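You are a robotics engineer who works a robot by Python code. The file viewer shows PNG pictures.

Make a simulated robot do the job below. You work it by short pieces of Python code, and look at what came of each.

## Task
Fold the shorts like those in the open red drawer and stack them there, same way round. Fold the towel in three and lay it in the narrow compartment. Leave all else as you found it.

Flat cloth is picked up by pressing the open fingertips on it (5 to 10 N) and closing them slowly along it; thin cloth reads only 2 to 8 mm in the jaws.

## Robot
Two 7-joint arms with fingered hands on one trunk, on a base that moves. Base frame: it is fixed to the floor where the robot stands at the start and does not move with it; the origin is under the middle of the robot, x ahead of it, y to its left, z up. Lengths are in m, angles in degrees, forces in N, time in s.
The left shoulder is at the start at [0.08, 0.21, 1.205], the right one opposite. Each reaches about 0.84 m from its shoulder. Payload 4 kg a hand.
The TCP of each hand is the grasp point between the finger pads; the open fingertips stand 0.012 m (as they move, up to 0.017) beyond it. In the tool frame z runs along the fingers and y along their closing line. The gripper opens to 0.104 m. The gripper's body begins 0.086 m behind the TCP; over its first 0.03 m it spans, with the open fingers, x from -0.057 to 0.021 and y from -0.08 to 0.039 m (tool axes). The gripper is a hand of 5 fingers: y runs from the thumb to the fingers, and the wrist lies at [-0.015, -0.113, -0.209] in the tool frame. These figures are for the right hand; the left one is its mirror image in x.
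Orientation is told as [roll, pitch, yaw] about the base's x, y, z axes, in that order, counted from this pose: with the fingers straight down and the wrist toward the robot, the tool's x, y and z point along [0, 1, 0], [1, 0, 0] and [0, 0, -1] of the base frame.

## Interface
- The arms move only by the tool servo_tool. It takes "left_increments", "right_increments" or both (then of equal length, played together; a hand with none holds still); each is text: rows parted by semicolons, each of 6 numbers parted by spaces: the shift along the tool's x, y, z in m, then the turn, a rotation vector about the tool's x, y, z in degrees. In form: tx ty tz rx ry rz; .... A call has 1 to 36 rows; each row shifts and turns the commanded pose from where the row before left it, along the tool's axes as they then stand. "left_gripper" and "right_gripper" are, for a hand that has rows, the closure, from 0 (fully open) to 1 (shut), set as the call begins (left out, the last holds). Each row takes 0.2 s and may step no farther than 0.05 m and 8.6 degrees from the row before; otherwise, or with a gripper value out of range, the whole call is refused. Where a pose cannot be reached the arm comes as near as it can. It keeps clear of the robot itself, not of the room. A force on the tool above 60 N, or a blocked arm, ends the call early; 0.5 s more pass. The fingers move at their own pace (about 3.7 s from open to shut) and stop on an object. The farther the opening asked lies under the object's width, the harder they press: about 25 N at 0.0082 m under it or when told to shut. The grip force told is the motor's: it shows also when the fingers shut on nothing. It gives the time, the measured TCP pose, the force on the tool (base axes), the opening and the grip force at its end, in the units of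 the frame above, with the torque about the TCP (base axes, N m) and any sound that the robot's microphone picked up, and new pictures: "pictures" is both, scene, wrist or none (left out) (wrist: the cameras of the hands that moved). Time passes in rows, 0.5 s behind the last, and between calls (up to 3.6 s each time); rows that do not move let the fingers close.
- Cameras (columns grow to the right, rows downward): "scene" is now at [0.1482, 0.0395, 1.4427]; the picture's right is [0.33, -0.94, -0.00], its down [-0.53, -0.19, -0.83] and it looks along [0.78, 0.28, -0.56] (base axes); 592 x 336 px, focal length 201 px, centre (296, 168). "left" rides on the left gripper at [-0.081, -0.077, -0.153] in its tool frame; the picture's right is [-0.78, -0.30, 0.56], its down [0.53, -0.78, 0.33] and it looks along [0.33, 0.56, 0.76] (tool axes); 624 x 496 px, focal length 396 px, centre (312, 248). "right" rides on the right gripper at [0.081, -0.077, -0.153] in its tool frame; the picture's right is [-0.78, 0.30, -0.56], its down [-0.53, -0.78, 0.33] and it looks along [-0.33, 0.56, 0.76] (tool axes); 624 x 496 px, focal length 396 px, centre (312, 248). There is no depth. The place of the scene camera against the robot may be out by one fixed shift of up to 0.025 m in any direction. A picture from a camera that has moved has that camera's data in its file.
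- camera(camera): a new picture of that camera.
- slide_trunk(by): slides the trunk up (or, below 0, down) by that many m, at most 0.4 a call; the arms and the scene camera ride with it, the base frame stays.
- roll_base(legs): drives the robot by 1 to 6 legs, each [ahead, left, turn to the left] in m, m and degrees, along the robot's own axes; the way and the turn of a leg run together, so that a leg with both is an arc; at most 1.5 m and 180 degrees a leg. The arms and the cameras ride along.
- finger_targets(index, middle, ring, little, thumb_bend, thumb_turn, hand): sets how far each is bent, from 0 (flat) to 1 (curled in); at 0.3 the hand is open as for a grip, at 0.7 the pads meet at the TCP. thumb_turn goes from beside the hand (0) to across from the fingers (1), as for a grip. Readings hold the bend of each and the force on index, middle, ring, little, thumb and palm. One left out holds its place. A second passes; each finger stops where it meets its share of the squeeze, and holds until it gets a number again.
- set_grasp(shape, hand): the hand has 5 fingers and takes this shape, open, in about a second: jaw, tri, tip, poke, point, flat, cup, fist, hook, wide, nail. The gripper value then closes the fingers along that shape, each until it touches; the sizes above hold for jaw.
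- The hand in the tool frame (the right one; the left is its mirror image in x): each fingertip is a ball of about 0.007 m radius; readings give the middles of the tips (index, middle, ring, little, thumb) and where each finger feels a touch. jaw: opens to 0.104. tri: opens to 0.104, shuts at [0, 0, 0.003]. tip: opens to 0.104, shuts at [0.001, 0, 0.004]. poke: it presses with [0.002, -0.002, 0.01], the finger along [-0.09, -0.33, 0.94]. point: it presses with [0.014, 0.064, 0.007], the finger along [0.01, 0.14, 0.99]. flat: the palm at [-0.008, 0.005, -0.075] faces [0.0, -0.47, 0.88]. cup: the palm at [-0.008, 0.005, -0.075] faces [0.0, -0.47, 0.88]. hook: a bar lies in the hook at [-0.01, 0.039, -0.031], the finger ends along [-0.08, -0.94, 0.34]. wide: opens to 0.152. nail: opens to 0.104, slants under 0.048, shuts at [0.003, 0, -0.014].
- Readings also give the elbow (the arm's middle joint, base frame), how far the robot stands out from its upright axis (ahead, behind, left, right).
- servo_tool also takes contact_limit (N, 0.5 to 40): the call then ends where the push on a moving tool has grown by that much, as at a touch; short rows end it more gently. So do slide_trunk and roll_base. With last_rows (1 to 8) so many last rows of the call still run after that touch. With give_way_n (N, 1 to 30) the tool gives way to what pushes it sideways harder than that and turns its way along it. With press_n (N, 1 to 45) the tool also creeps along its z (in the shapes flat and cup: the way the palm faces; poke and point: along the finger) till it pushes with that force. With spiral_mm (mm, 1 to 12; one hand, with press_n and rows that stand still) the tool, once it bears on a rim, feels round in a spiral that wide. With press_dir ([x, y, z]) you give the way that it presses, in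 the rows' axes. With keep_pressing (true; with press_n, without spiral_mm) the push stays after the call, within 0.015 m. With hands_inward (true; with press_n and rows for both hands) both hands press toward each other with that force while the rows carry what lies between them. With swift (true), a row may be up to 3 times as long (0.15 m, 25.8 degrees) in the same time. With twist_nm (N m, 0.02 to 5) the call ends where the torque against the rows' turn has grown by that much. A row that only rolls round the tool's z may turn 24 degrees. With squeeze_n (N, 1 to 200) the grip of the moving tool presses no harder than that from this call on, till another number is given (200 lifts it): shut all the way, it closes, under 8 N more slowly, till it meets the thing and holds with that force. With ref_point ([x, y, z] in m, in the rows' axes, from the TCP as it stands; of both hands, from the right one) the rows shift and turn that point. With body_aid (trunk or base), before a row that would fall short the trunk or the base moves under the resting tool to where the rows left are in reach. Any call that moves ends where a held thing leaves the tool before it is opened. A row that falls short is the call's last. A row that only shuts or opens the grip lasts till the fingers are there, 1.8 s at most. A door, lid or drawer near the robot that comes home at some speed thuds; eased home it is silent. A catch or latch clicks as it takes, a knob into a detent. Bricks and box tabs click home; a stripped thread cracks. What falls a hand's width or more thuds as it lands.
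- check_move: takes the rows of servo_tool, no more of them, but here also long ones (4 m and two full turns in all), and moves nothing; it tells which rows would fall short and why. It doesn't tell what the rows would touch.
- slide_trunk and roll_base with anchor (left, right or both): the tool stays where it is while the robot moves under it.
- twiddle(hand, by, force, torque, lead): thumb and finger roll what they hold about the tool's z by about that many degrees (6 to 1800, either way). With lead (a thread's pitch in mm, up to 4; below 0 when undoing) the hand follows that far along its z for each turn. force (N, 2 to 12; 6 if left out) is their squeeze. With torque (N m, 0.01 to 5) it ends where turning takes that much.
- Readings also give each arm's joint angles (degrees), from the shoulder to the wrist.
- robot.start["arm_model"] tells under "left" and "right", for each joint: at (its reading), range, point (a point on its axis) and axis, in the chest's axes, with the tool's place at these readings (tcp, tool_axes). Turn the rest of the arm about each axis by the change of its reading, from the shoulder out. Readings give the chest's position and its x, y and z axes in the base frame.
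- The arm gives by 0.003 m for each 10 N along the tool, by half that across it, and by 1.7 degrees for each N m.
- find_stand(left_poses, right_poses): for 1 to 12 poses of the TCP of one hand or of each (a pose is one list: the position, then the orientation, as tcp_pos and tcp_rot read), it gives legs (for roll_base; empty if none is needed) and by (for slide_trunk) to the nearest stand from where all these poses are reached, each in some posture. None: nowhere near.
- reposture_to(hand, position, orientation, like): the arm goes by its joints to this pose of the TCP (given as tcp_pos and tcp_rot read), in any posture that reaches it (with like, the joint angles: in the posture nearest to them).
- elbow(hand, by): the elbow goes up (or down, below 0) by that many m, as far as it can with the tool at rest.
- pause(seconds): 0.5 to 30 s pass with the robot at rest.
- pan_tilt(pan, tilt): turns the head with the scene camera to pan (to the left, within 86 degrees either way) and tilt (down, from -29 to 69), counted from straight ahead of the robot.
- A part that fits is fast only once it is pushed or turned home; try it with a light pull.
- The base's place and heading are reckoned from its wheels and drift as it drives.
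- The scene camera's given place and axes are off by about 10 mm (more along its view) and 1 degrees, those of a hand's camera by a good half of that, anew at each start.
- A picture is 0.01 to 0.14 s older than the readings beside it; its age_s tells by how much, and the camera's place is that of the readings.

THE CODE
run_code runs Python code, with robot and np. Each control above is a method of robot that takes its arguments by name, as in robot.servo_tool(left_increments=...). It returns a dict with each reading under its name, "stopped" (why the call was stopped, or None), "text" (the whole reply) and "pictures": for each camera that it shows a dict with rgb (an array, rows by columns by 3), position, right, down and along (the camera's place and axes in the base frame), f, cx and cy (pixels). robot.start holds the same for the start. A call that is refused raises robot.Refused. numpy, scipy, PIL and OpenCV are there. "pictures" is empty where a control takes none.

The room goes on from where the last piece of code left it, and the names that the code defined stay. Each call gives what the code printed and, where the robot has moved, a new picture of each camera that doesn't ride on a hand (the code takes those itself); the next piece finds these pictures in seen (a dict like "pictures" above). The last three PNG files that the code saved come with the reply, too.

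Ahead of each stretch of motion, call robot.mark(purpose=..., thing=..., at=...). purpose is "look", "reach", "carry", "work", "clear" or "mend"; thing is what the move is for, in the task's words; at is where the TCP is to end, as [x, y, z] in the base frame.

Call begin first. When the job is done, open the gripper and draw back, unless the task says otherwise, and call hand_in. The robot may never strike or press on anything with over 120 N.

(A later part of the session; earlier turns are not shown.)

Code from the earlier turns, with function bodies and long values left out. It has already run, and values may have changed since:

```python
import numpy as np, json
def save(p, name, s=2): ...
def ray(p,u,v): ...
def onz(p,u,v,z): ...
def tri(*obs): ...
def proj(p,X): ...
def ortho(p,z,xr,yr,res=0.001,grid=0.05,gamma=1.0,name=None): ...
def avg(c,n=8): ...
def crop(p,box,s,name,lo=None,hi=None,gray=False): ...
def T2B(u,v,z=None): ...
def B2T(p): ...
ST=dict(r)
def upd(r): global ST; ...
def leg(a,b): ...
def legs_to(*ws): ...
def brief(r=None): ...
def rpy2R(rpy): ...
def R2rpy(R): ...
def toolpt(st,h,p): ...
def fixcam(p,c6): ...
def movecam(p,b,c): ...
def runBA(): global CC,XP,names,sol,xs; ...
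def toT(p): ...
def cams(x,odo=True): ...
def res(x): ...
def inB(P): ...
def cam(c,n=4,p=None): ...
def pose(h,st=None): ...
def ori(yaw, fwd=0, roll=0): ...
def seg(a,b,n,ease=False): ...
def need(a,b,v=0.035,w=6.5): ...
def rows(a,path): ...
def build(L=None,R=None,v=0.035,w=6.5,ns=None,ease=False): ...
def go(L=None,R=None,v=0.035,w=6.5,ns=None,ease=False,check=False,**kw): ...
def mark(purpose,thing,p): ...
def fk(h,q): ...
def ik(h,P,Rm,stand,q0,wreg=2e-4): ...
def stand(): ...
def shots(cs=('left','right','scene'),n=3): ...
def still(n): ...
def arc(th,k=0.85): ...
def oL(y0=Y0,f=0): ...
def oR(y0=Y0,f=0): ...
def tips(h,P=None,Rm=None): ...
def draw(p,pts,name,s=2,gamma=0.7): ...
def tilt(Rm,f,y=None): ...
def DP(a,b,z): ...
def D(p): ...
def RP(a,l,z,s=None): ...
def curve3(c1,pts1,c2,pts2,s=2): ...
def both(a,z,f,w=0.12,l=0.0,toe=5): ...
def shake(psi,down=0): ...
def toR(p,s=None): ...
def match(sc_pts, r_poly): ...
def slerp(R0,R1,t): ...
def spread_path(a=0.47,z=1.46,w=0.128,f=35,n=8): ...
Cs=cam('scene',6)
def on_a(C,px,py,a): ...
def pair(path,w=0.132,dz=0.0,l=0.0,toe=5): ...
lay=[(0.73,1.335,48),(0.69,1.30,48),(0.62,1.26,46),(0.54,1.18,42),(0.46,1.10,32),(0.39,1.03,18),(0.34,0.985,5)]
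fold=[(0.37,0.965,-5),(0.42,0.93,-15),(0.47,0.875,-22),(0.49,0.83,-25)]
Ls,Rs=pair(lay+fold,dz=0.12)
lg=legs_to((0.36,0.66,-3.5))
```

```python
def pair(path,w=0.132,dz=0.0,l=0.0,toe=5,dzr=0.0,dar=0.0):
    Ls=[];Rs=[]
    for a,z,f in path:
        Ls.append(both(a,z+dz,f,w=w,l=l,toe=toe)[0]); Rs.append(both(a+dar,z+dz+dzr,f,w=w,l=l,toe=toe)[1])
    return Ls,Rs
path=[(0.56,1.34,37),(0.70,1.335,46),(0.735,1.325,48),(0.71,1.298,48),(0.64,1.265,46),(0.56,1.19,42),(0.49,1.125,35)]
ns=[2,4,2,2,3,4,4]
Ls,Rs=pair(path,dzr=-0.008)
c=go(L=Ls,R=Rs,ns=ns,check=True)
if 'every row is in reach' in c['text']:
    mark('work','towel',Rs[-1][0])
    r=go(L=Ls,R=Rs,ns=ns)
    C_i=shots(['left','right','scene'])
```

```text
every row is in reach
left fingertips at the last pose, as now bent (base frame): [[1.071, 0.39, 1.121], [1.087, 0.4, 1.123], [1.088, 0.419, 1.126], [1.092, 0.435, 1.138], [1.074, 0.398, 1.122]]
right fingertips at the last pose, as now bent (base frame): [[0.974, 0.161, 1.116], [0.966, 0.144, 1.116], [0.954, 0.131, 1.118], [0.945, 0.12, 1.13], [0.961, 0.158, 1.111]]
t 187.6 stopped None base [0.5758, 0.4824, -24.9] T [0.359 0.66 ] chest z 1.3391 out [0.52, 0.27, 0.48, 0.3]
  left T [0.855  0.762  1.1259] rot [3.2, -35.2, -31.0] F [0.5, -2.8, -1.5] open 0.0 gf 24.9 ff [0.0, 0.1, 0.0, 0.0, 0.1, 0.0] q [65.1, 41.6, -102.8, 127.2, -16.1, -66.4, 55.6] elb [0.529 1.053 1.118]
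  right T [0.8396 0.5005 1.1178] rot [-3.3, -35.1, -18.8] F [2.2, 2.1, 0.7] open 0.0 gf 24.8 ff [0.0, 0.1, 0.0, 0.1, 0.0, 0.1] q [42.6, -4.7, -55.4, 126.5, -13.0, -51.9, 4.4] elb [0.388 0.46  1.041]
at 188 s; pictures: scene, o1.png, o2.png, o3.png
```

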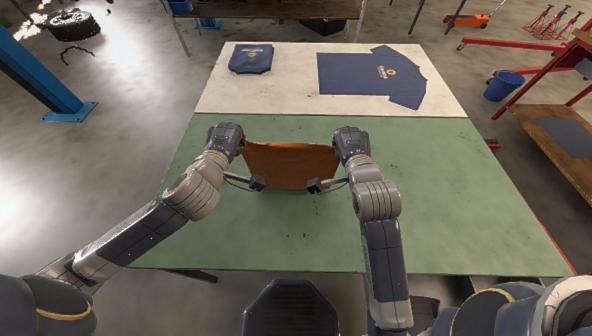

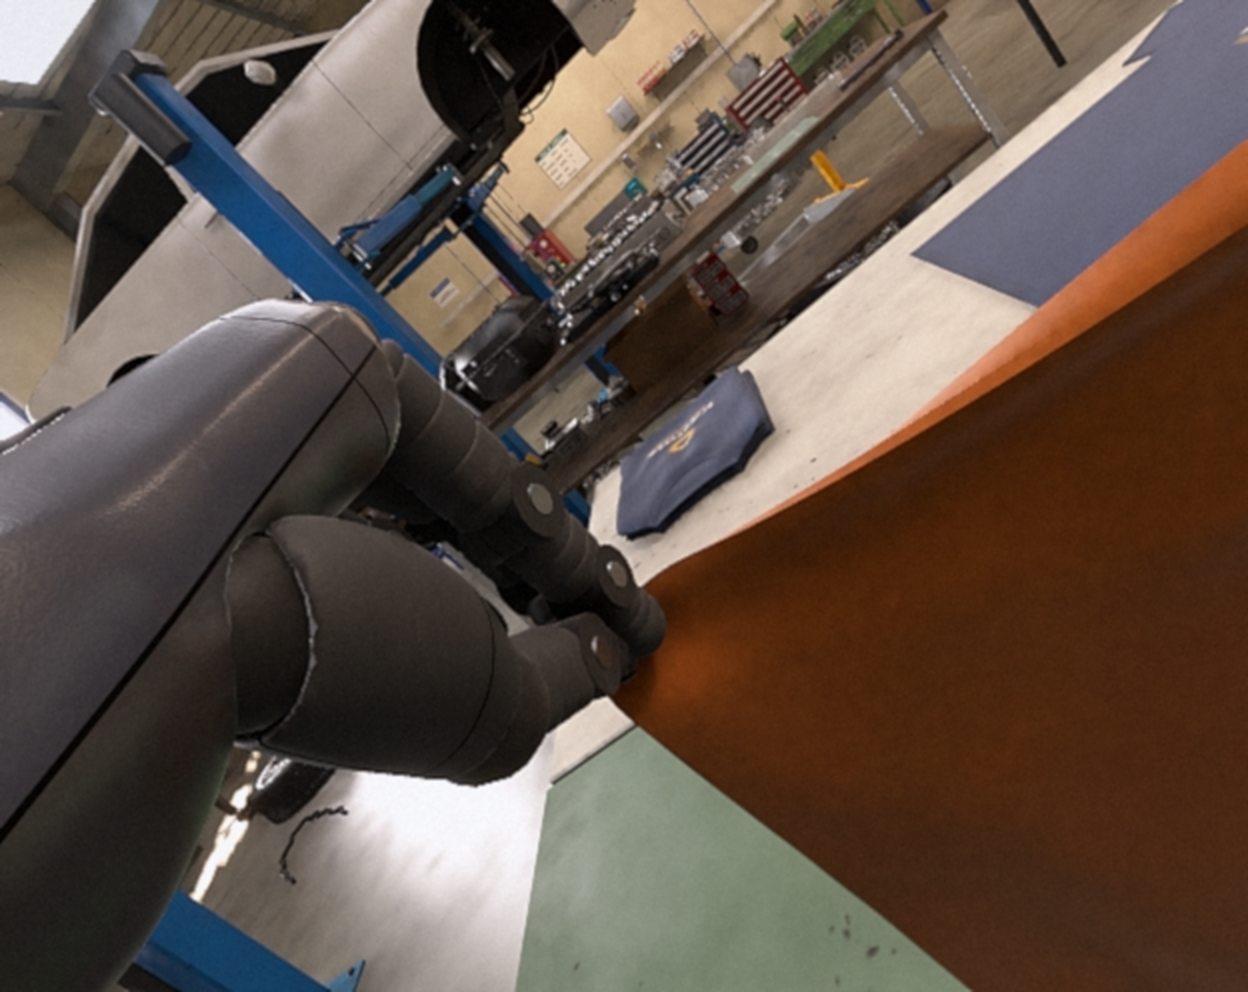

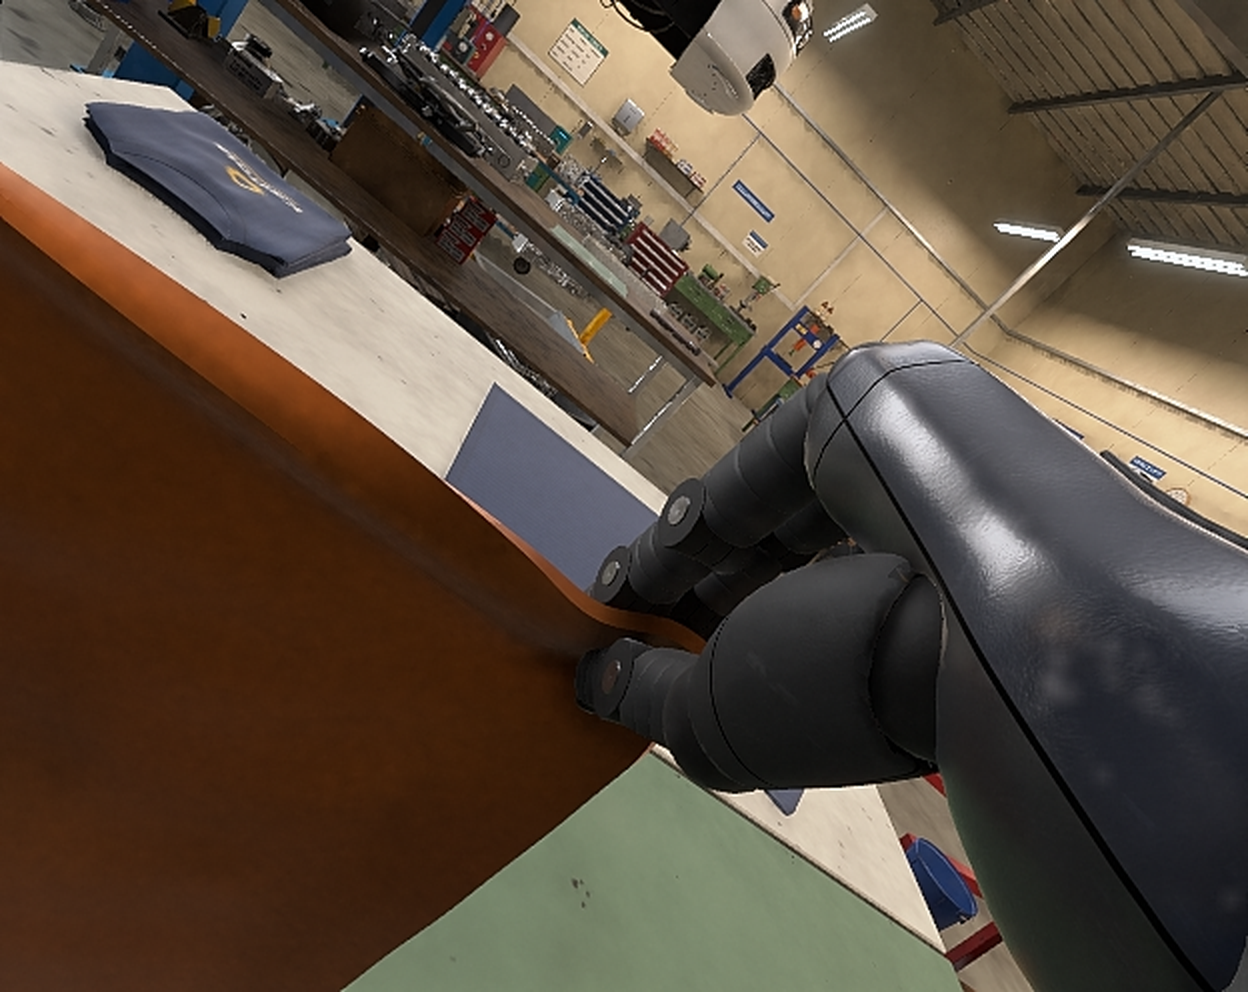

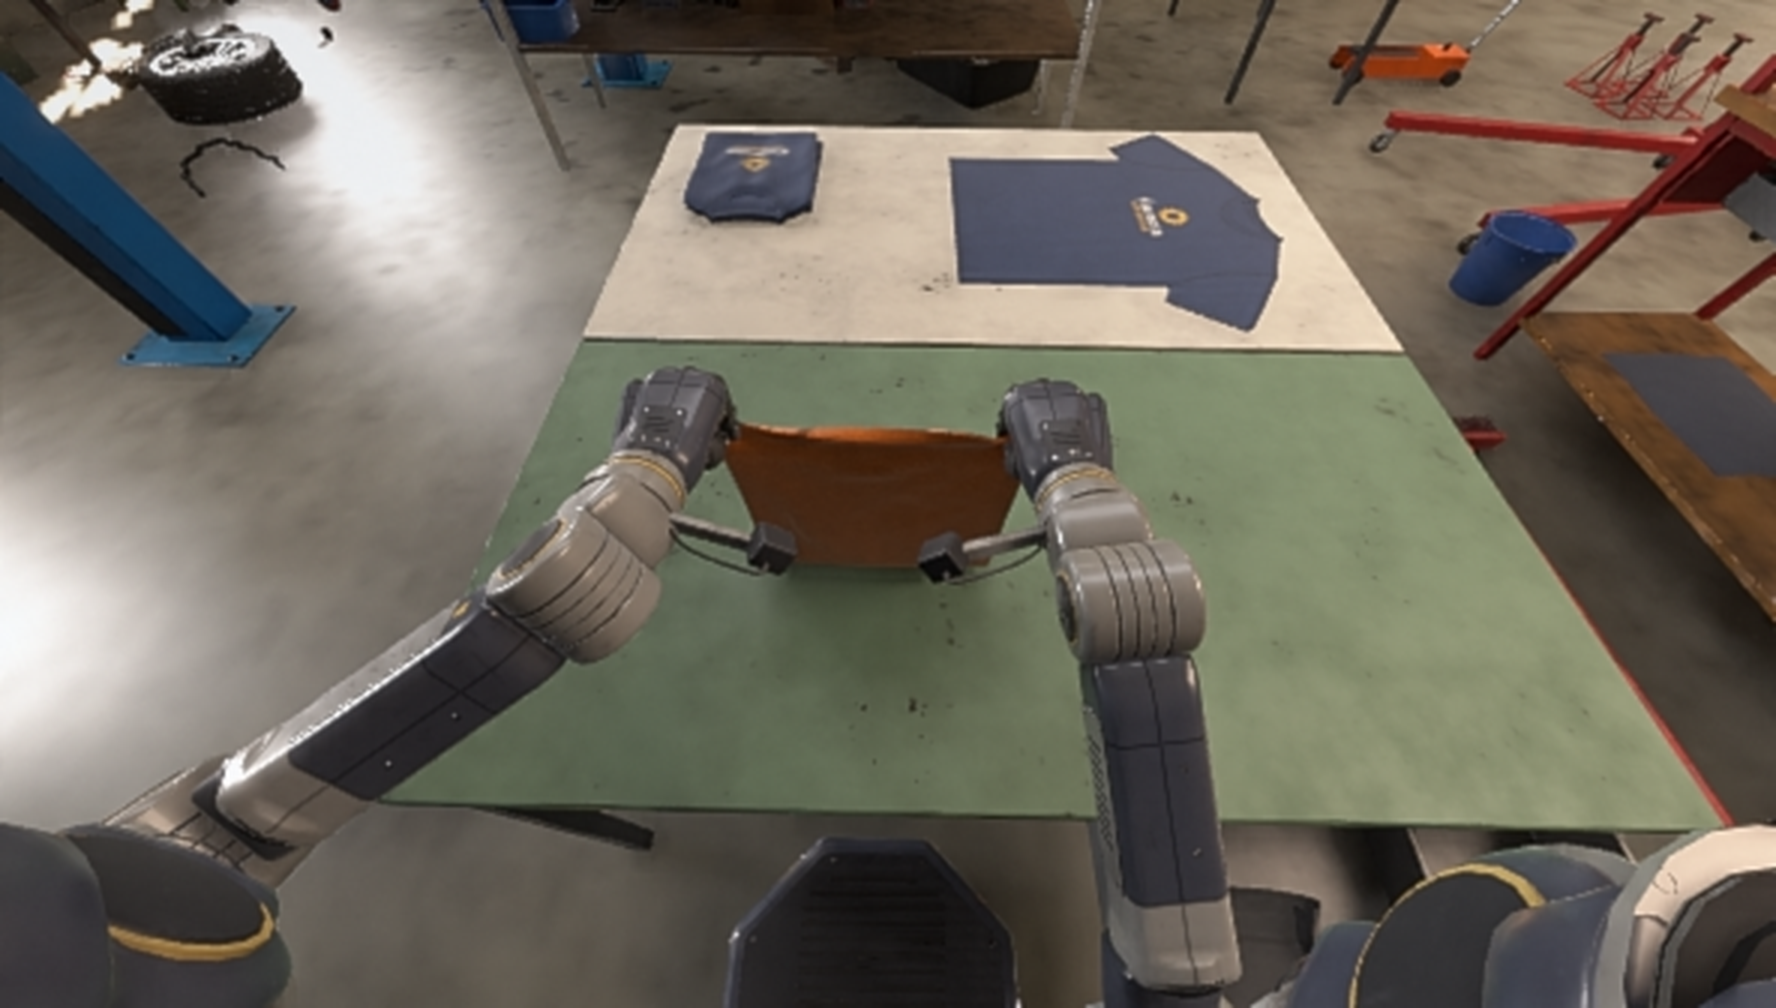

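```python
print(toR(onz(C_i['scene'],860/3,567/3,0.81)))
path=[(0.44,1.075,27),(0.385,1.025,16),(0.34,0.985,5)]
ns=[3,3,3]
Ls,Rs=pair(path,dzr=-0.008)
c=go(L=Ls,R=Rs,ns=ns,check=True)
if 'every row is in reach' in c['text']:
    mark('work','towel',Rs[-1][0])
    r=go(L=Ls,R=Rs,ns=ns)
    C_j=shots(['left','right','scene'])
```

```text
[0.521 0.02  0.81 ]
every row is in reach
left fingertips at the last pose, as now bent (base frame): [[0.934, 0.454, 0.982], [0.951, 0.465, 0.979], [0.953, 0.483, 0.985], [0.962, 0.496, 0.997], [0.938, 0.463, 0.983]]
right fingertips at the last pose, as now bent (base frame): [[0.836, 0.223, 0.972], [0.829, 0.206, 0.972], [0.818, 0.193, 0.977], [0.815, 0.178, 0.99], [0.822, 0.221, 0.973]]
t 191.7 stopped None base [0.5758, 0.4824, -24.9] T [0.359 0.66 ] chest z 1.3397 out [0.38, 0.27, 0.5, 0.3]
  left T [0.7056 0.772  0.9846] rot [0.6, -4.8, -29.7] F [-2.1, -3.1, -1.3] open 0.0 gf 24.7 ff [0.0, 0.0, 0.0, 0.1, 0.0, 0.0] q [82.7, 43.6, -134.6, 131.4, -7.2, -76.2, 62.1] elb [0.476 1.081 1.132]
  right T [0.6895 0.508  0.9765] rot [-0.4, -4.9, -20.2] F [1.8, 3.5, 0.3] open 0.0 gf 24.6 ff [0.0, 0.1, 0.0, 0.0, 0.1, 0.0] q [31.0, -33.4, -34.8, 130.3, -11.8, -59.8, -10.7] elb [0.271 0.538 1.099]
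at 192 s; pictures: scene, o1.png, o2.png, o3.png
```

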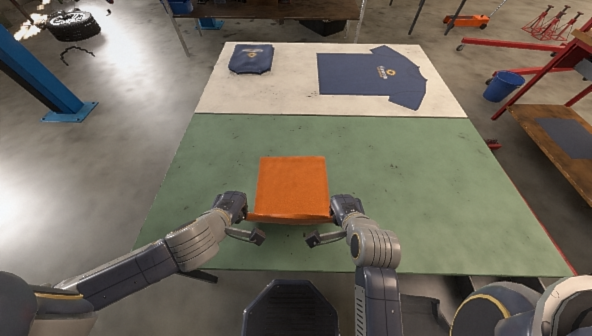

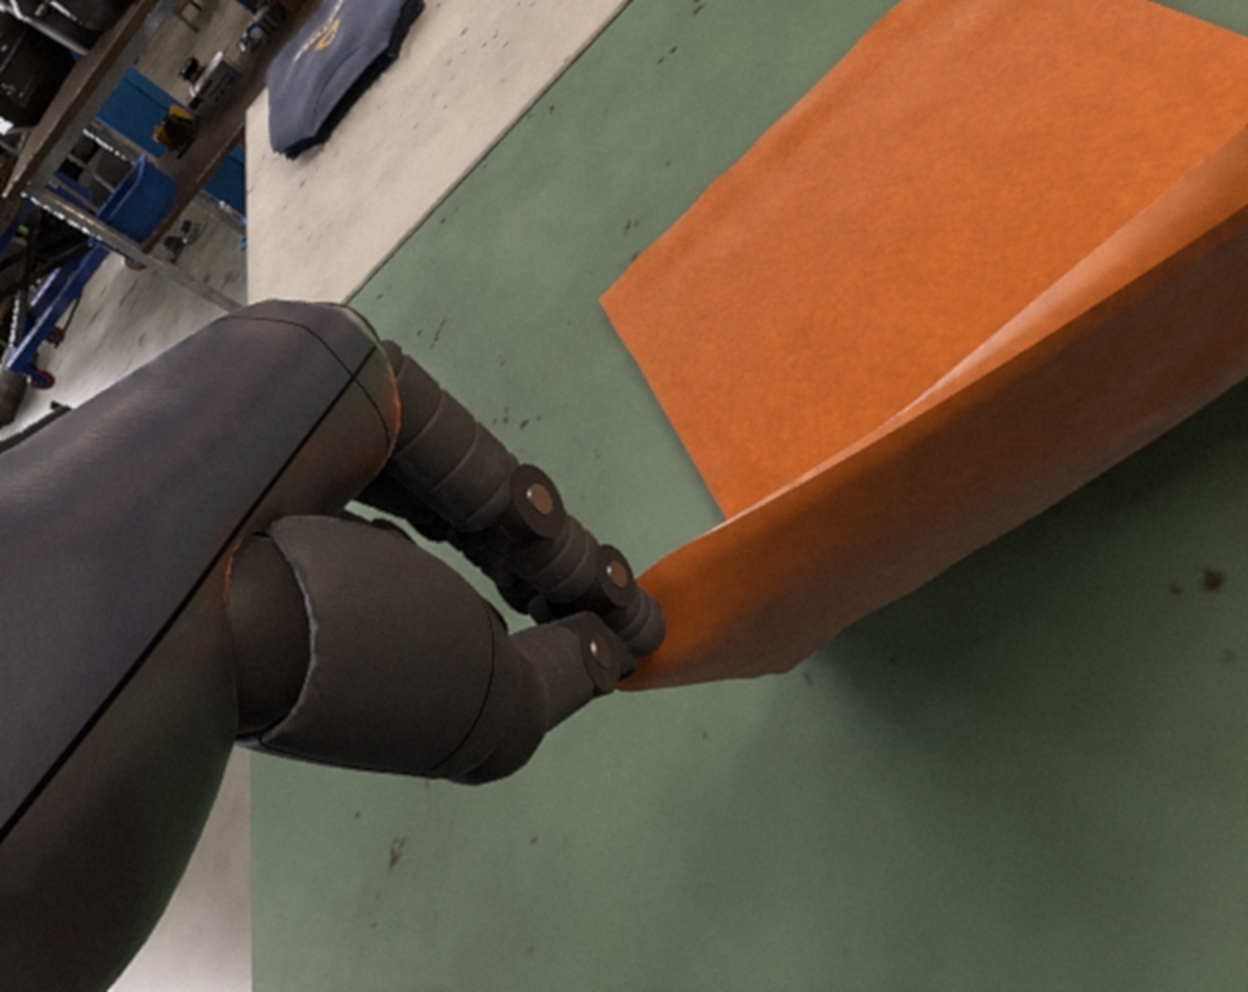

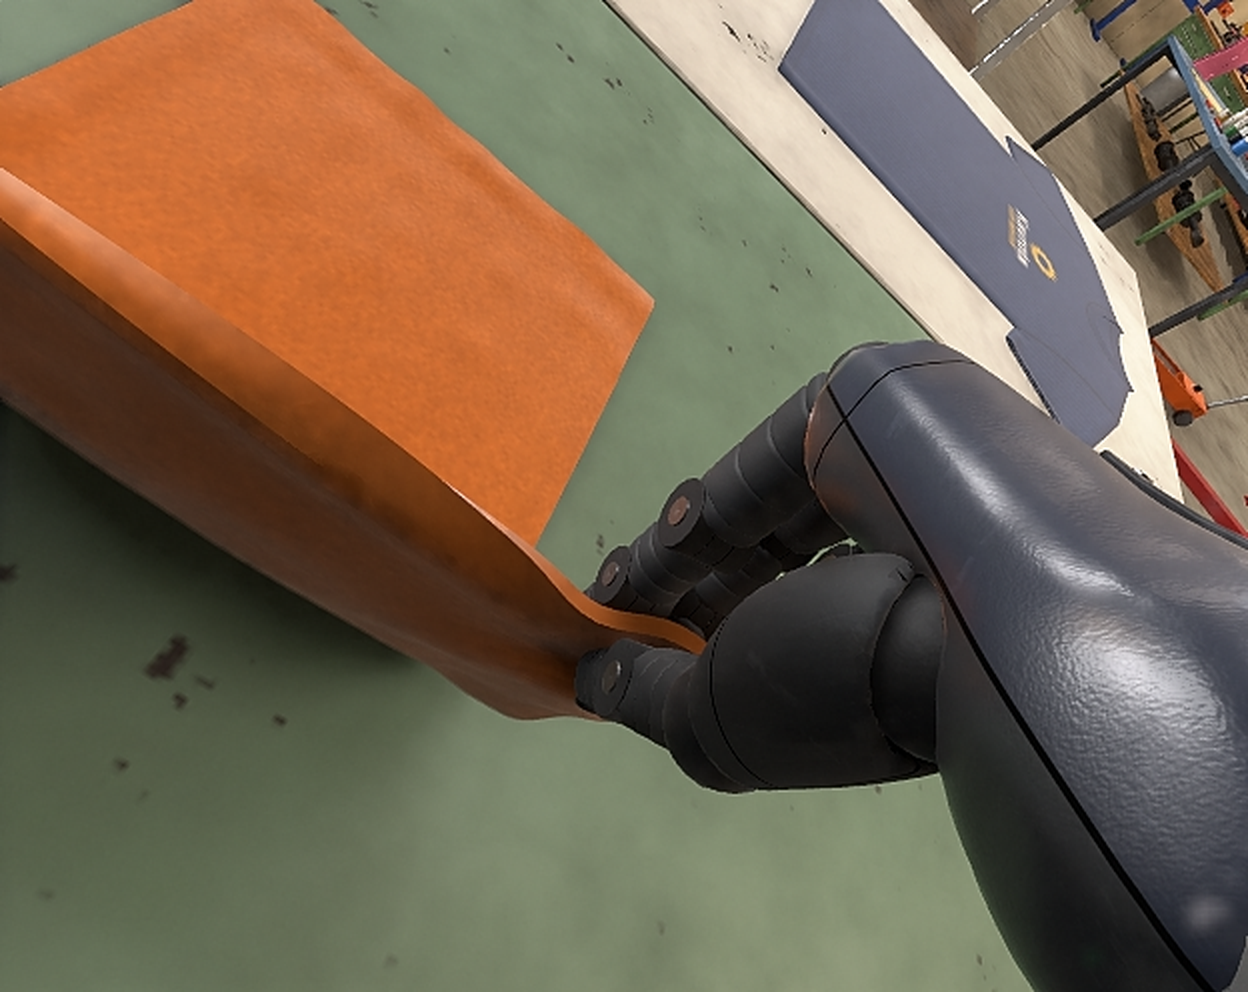

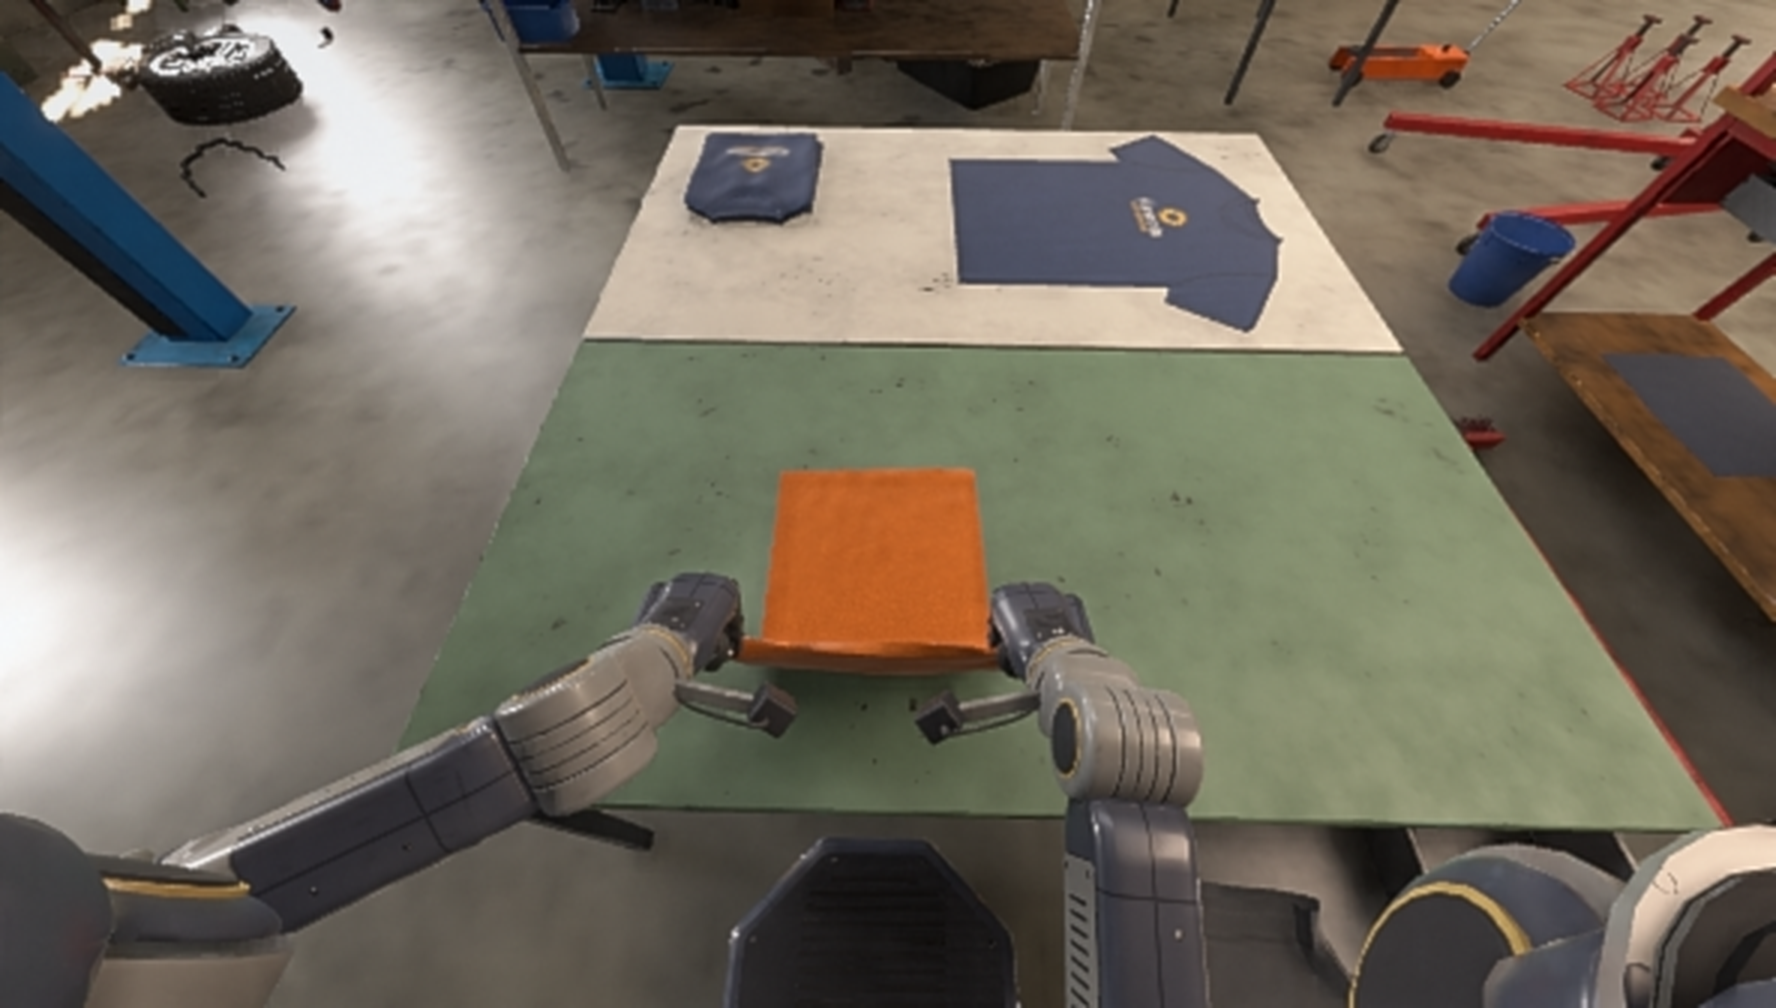

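```python
Cl,Cr,Cs=C_j['left'],C_j['right'],C_j['scene']
z=0.803
print('FL', toR(onz(Cl,599/2,300/2,z)), toR(onz(Cs,781/3,471/3,z)))
print('FR', toR(onz(Cr,654/2,302/2,z)), toR(onz(Cs,974/3,469/3,z)))
print('left edge', toR(onz(Cl,726/2,517/2,z)), toR(onz(Cs,763/3,635/3,z)), toR(onz(Cr,0,88/2,z)), toR(onz(Cr,190/2,2/2,z)))
print('right edge', toR(onz(Cr,535/2,547/2,z)), toR(onz(Cs,991/3,635/3,z)), toR(onz(Cl,1150/2,2/2,z)), toR(onz(Cl,1247/2,36/2,z)))
print('far edge', toR(onz(Cl,900/2,2/2,z)), toR(onz(Cr,316/2,2/2,z)))
print(tri((Cl,599/2,300/2),(Cs,781/3,471/3)), tri((Cr,654/2,302/2),(Cs,974/3,469/3)))
print(toR(pose('left')[0]),toR(pose('right')[0]))
```

```text
FL [0.684 0.144 0.803] [0.689 0.148 0.803]
FR [ 0.694 -0.148  0.803] [ 0.699 -0.149  0.803]
left edge [0.476 0.142 0.803] [0.424 0.142 0.803] [0.496 0.144 0.803] [0.615 0.145 0.803]
right edge [ 0.471 -0.153  0.803] [ 0.428 -0.153  0.803] [ 0.56  -0.157  0.803] [ 0.508 -0.158  0.803]
far edge [ 0.696 -0.106  0.803] [0.688 0.117 0.803]
(array([1.0623, 0.7667, 0.7946]), [0.0016, 0.0016]) (array([1.0528, 0.4679, 0.7958]), [0.0, 0.0])
[0.339 0.132 0.985] [ 0.339 -0.132  0.976]
at 192 s; pictures: none, as the robot has not moved
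```

```python
path=[(0.375,0.967,-5),(0.425,0.933,-15),(0.47,0.888,-23),(0.497,0.848,-27)]
ns=[2,3,3,3]
Ls,Rs=pair(path,w=0.134,dzr=-0.003,dar=-0.002)
c=go(L=Ls,R=Rs,ns=ns,check=True)
if 'every row is in reach' in c['text']:
    mark('work','towel',Rs[-1][0])
    r=go(L=Ls,R=Rs,ns=ns)
    C_k=shots(['left','right','scene'])
```

```text
every row is in reach
left fingertips at the last pose, as now bent (base frame): [[1.077, 0.39, 0.848], [1.091, 0.401, 0.84], [1.096, 0.418, 0.848], [1.111, 0.428, 0.856], [1.082, 0.397, 0.849]]
right fingertips at the last pose, as now bent (base frame): [[0.974, 0.158, 0.839], [0.966, 0.14, 0.839], [0.959, 0.126, 0.845], [0.961, 0.108, 0.854], [0.962, 0.154, 0.846]]
t 194.6 stopped None base [0.5758, 0.4824, -24.9] T [0.359 0.66 ] chest z 1.3392 out [0.58, 0.27, 0.41, 0.34]
  left T [0.863  0.7628 0.8482] rot [-2.6, 27.1, -30.3] F [-1.5, -1.3, -0.3] open 0.0 gf 25.3 ff [0.0, 0.1, 0.0, 0.0, 0.1, 0.0] q [30.8, 45.7, -79.6, 64.9, 42.5, -69.8, 30.9] elb [0.629 0.981 1.127]
  right T [0.8469 0.4962 0.8453] rot [2.3, 27.2, -19.3] F [1.1, 4.7, 2.0] open 0.0 gf 24.8 ff [0.0, 0.0, 0.0, 0.0, 0.0, 0.0] q [19.7, 31.7, -45.9, 64.5, 21.3, -77.7, 16.5] elb [0.554 0.376 1.077]
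at 195 s; pictures: scene, o1.png, o2.png, o3.png
```

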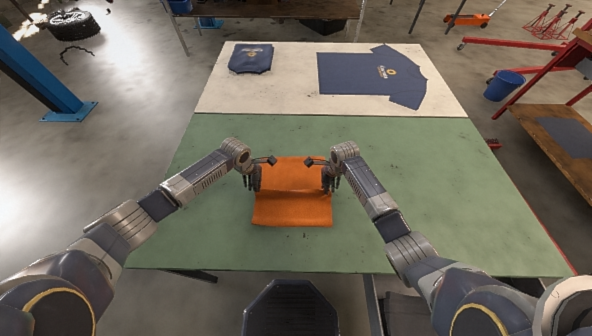

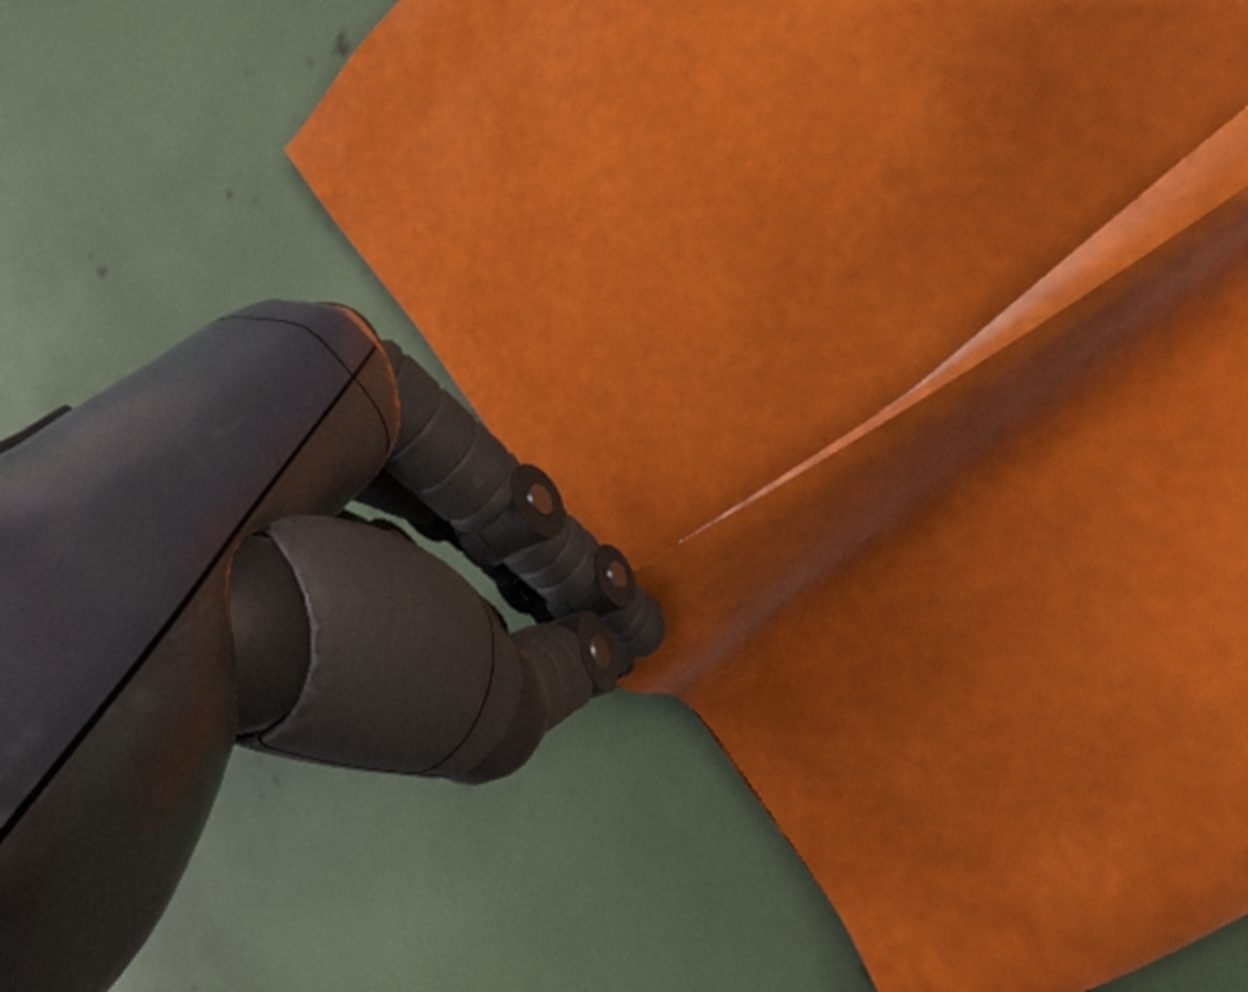

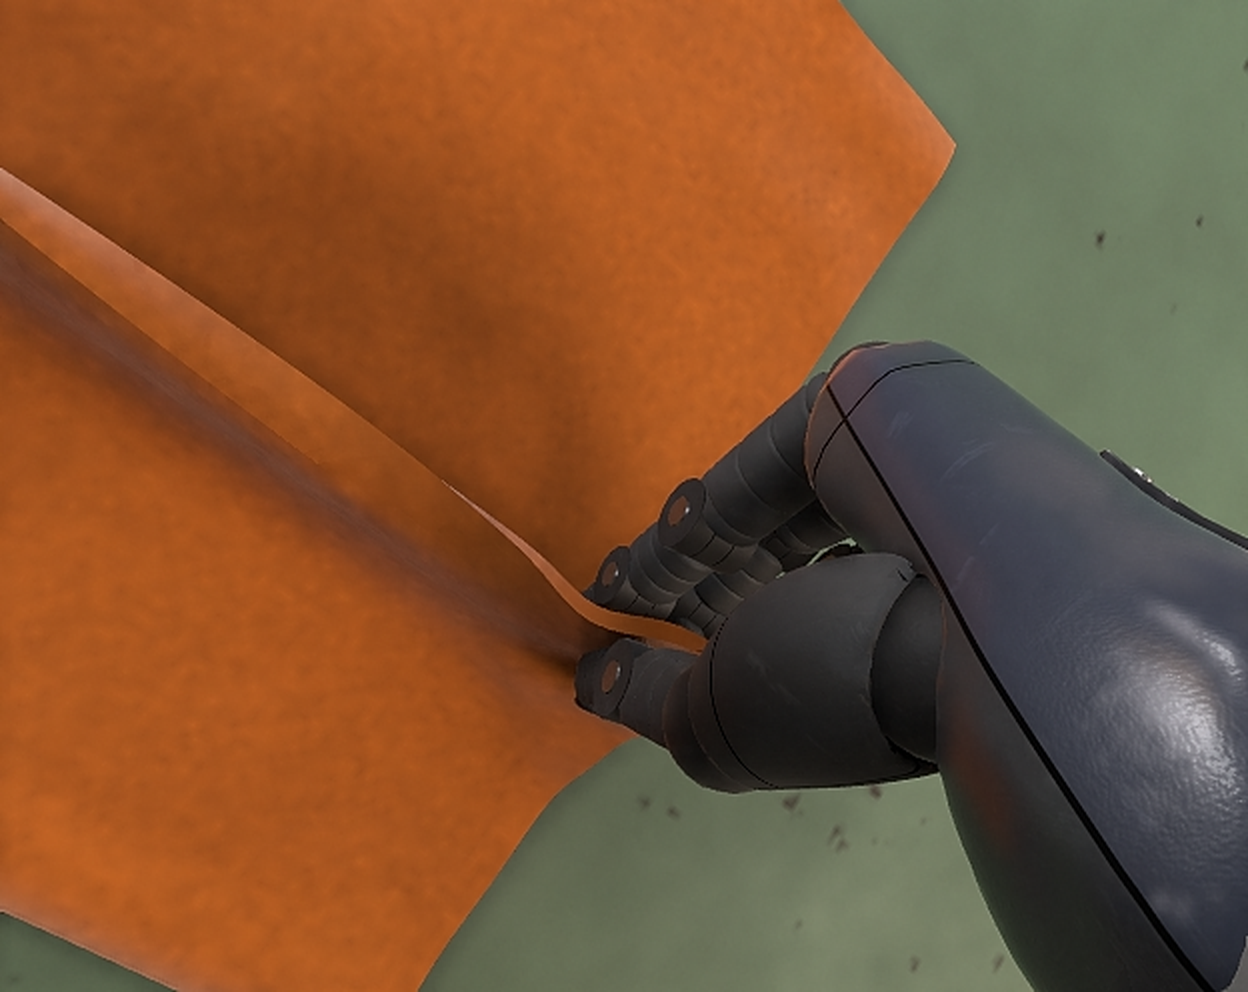

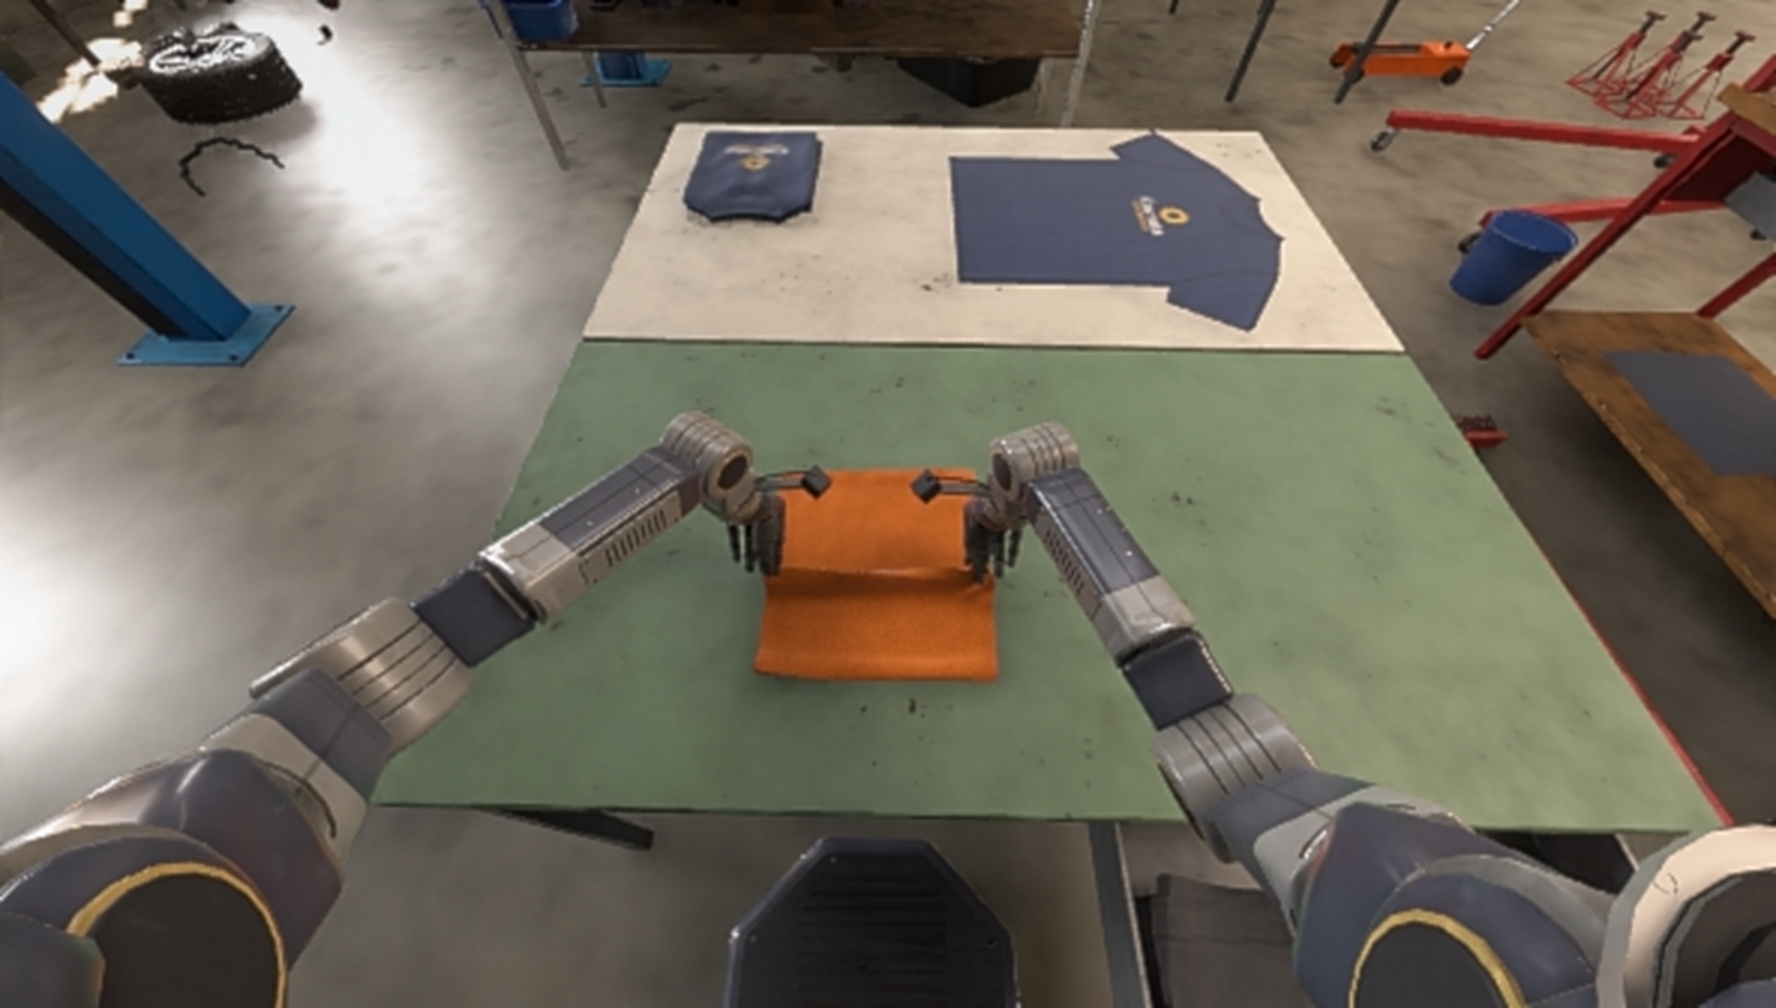

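```python
Cl,Cr,Cs=C_k['left'],C_k['right'],C_k['scene']
z=0.80
print('FL', toR(onz(Cl,286/2,149/2,z)), 'FR', toR(onz(Cr,956/2,145/2,z)))
for zz in (0.805,0.812):
    print('fold',zz, toR(onz(Cs,755/3,671/3,zz)), toR(onz(Cs,870/3,679/3,zz)), toR(onz(Cs,996/3,680/3,zz)), '|', toR(onz(Cl,1090/2,990/2,zz)), toR(onz(Cl,1247/2,915/2,zz)), toR(onz(Cr,0,911/2,zz)), toR(onz(Cr,175/2,990/2,zz)))
# held edge: triangulate from both wrist cameras
Lp=[(680,543),(800,472),(915,388),(1030,288),(1140,196),(1247,107)]
Rp=[(0,168),(150,268),(300,372),(440,478),(520,535)]
def dens(p,s=2):
    p=np.array(p,float)/s
    return np.concatenate([np.linspace(p[i],p[i+1],30) for i in range(len(p)-1)])
for q in np.array(Lp)/2:
    best=min(((tri((Cl,q[0],q[1]),(Cr,x,y)),x,y) for x,y in dens(Rp)),key=lambda t:max(t[0][1]))
    print(q, toR(best[0][0]), best[0][1])
for x,y in [(785,571),(850,570),(900,569),(950,566)]:
    print([toR(onz(Cs,x/3,y/3,zz)) for zz in (0.84,0.855)])
```

```text
FL [0.69  0.148 0.8  ] FR [ 0.7   -0.148  0.8  ]
fold 0.805 [0.377 0.144 0.805] [0.369 0.001 0.805] [ 0.37  -0.154  0.805] | [0.36  0.102 0.805] [0.361 0.063 0.805] [ 0.367 -0.063  0.805] [ 0.368 -0.106  0.805]
fold 0.812 [0.375 0.143 0.812] [0.367 0.001 0.812] [ 0.368 -0.153  0.812] | [0.365 0.101 0.812] [0.365 0.063 0.812] [ 0.371 -0.062  0.812] [ 0.372 -0.105  0.812]
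[340.  271.5] [ 0.474 -0.007  1.255] [0.0057, 0.0057]
[400. 236.] [0.508 0.092 0.682] [0.001, 0.001]
[457.5 194. ] [ 0.663 -0.14  -2.013] [0.0002, 0.0002]
[515. 144.] [ 0.52  -0.046  0.554] [0.0, 0.0]
[570.  98.] [ 0.511 -0.052  0.711] [0.0, 0.0]
[623.5  53.5] [ 0.507 -0.056  0.782] [0.0, 0.0]
[array([0.499, 0.115, 0.84 ]), array([0.491, 0.113, 0.855])]
[array([0.502, 0.031, 0.84 ]), array([0.494, 0.03 , 0.855])]
[array([ 0.504, -0.035,  0.84 ]), array([ 0.496, -0.034,  0.855])]
[array([ 0.51, -0.1 ,  0.84]), array([ 0.501, -0.099,  0.855])]
at 195 s; pictures: none, as the robot has not moved
```

```python
Ls,Rs=pair([(0.496,0.829,-25)],w=0.134,dzr=0.0,dar=-0.002)
mark('work','towel',Rs[-1][0])
r=go(L=Ls,R=Rs,ns=[2])
mark('clear','towel',Rs[-1][0])
Ls,Rs=pair([(0.497,0.832,-25),(0.503,0.838,-24),(0.53,0.865,-18),(0.60,0.895,-6),(0.66,0.895,0)],w=0.131,dar=0.0)
ns=[3,2,2,3,3]
c=go(L=Ls,R=Rs,ns=ns,check=True)
if 'every row is in reach' in c['text']:
    r=go(L=Ls,R=Rs,ns=ns,left_gripper=0.45,right_gripper=0.45)
C_l=shots(['left','right','scene'])
```

```text
t 195.4 stopped None base [0.5758, 0.4824, -24.9] T [0.359 0.66 ] chest z 1.3397 out [0.57, 0.27, 0.41, 0.34]
  left T [0.8615 0.7639 0.8301] rot [-2.3, 24.8, -30.6] F [-1.9, -4.2, 0.2] open 0.0 gf 24.9 ff [0.1, 0.0, 0.0, 0.0, 0.0, 0.0] q [31.7, 43.5, -80.8, 64.1, 39.5, -65.7, 30.7] elb [0.62  0.979 1.12 ]
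  right T [0.8433 0.4969 0.8303] rot [2.5, 24.7, -19.4] F [0.7, 4.3, 2.8] open 0.0 gf 24.6 ff [0.1, 0.1, 0.0, 0.0, 0.0, 0.1] q [21.8, 29.2, -48.1, 65.1, 19.9, -73.3, 16.9] elb [0.541 0.375 1.071]
every row is in reach
left fingertips at the last pose, as now bent (base frame): [[1.225, 0.319, 0.892], [1.242, 0.329, 0.888], [1.244, 0.348, 0.894], [1.255, 0.36, 0.906], [1.23, 0.327, 0.893]]
right fingertips at the last pose, as now bent (base frame): [[1.127, 0.091, 0.889], [1.12, 0.073, 0.889], [1.109, 0.06, 0.894], [1.107, 0.045, 0.906], [1.113, 0.089, 0.891]]
t 199.2 stopped None base [0.5758, 0.4824, -24.9] T [0.359 0.66 ] chest z 1.3397 out [0.73, 0.27, 0.39, 0.34]
  left T [1.0264 0.7531 0.894 ] rot [0.3, 0.2, -30.1] F [0.0, 0.8, -1.6] open 0.0575 gf 0.1 ff [0.0, 0.0, 0.1, 0.0, 0.0, 0.0] q [20.6, 53.0, -73.2, 50.5, 31.6, -45.3, 32.9] elb [0.67  0.954 1.155]
  right T [1.0105 0.4907 0.8939] rot [-0.3, 0.1, -19.7] F [0.5, -0.1, 1.1] open 0.0568 gf 0.1 ff [0.0, 0.1, 0.1, 0.1, 0.0, 0.1] q [12.6, 43.1, -43.6, 50.8, 16.4, -50.0, 19.3] elb [0.608 0.379 1.111]
at 199 s; pictures: scene, o1.png, o2.png, o3.png
```

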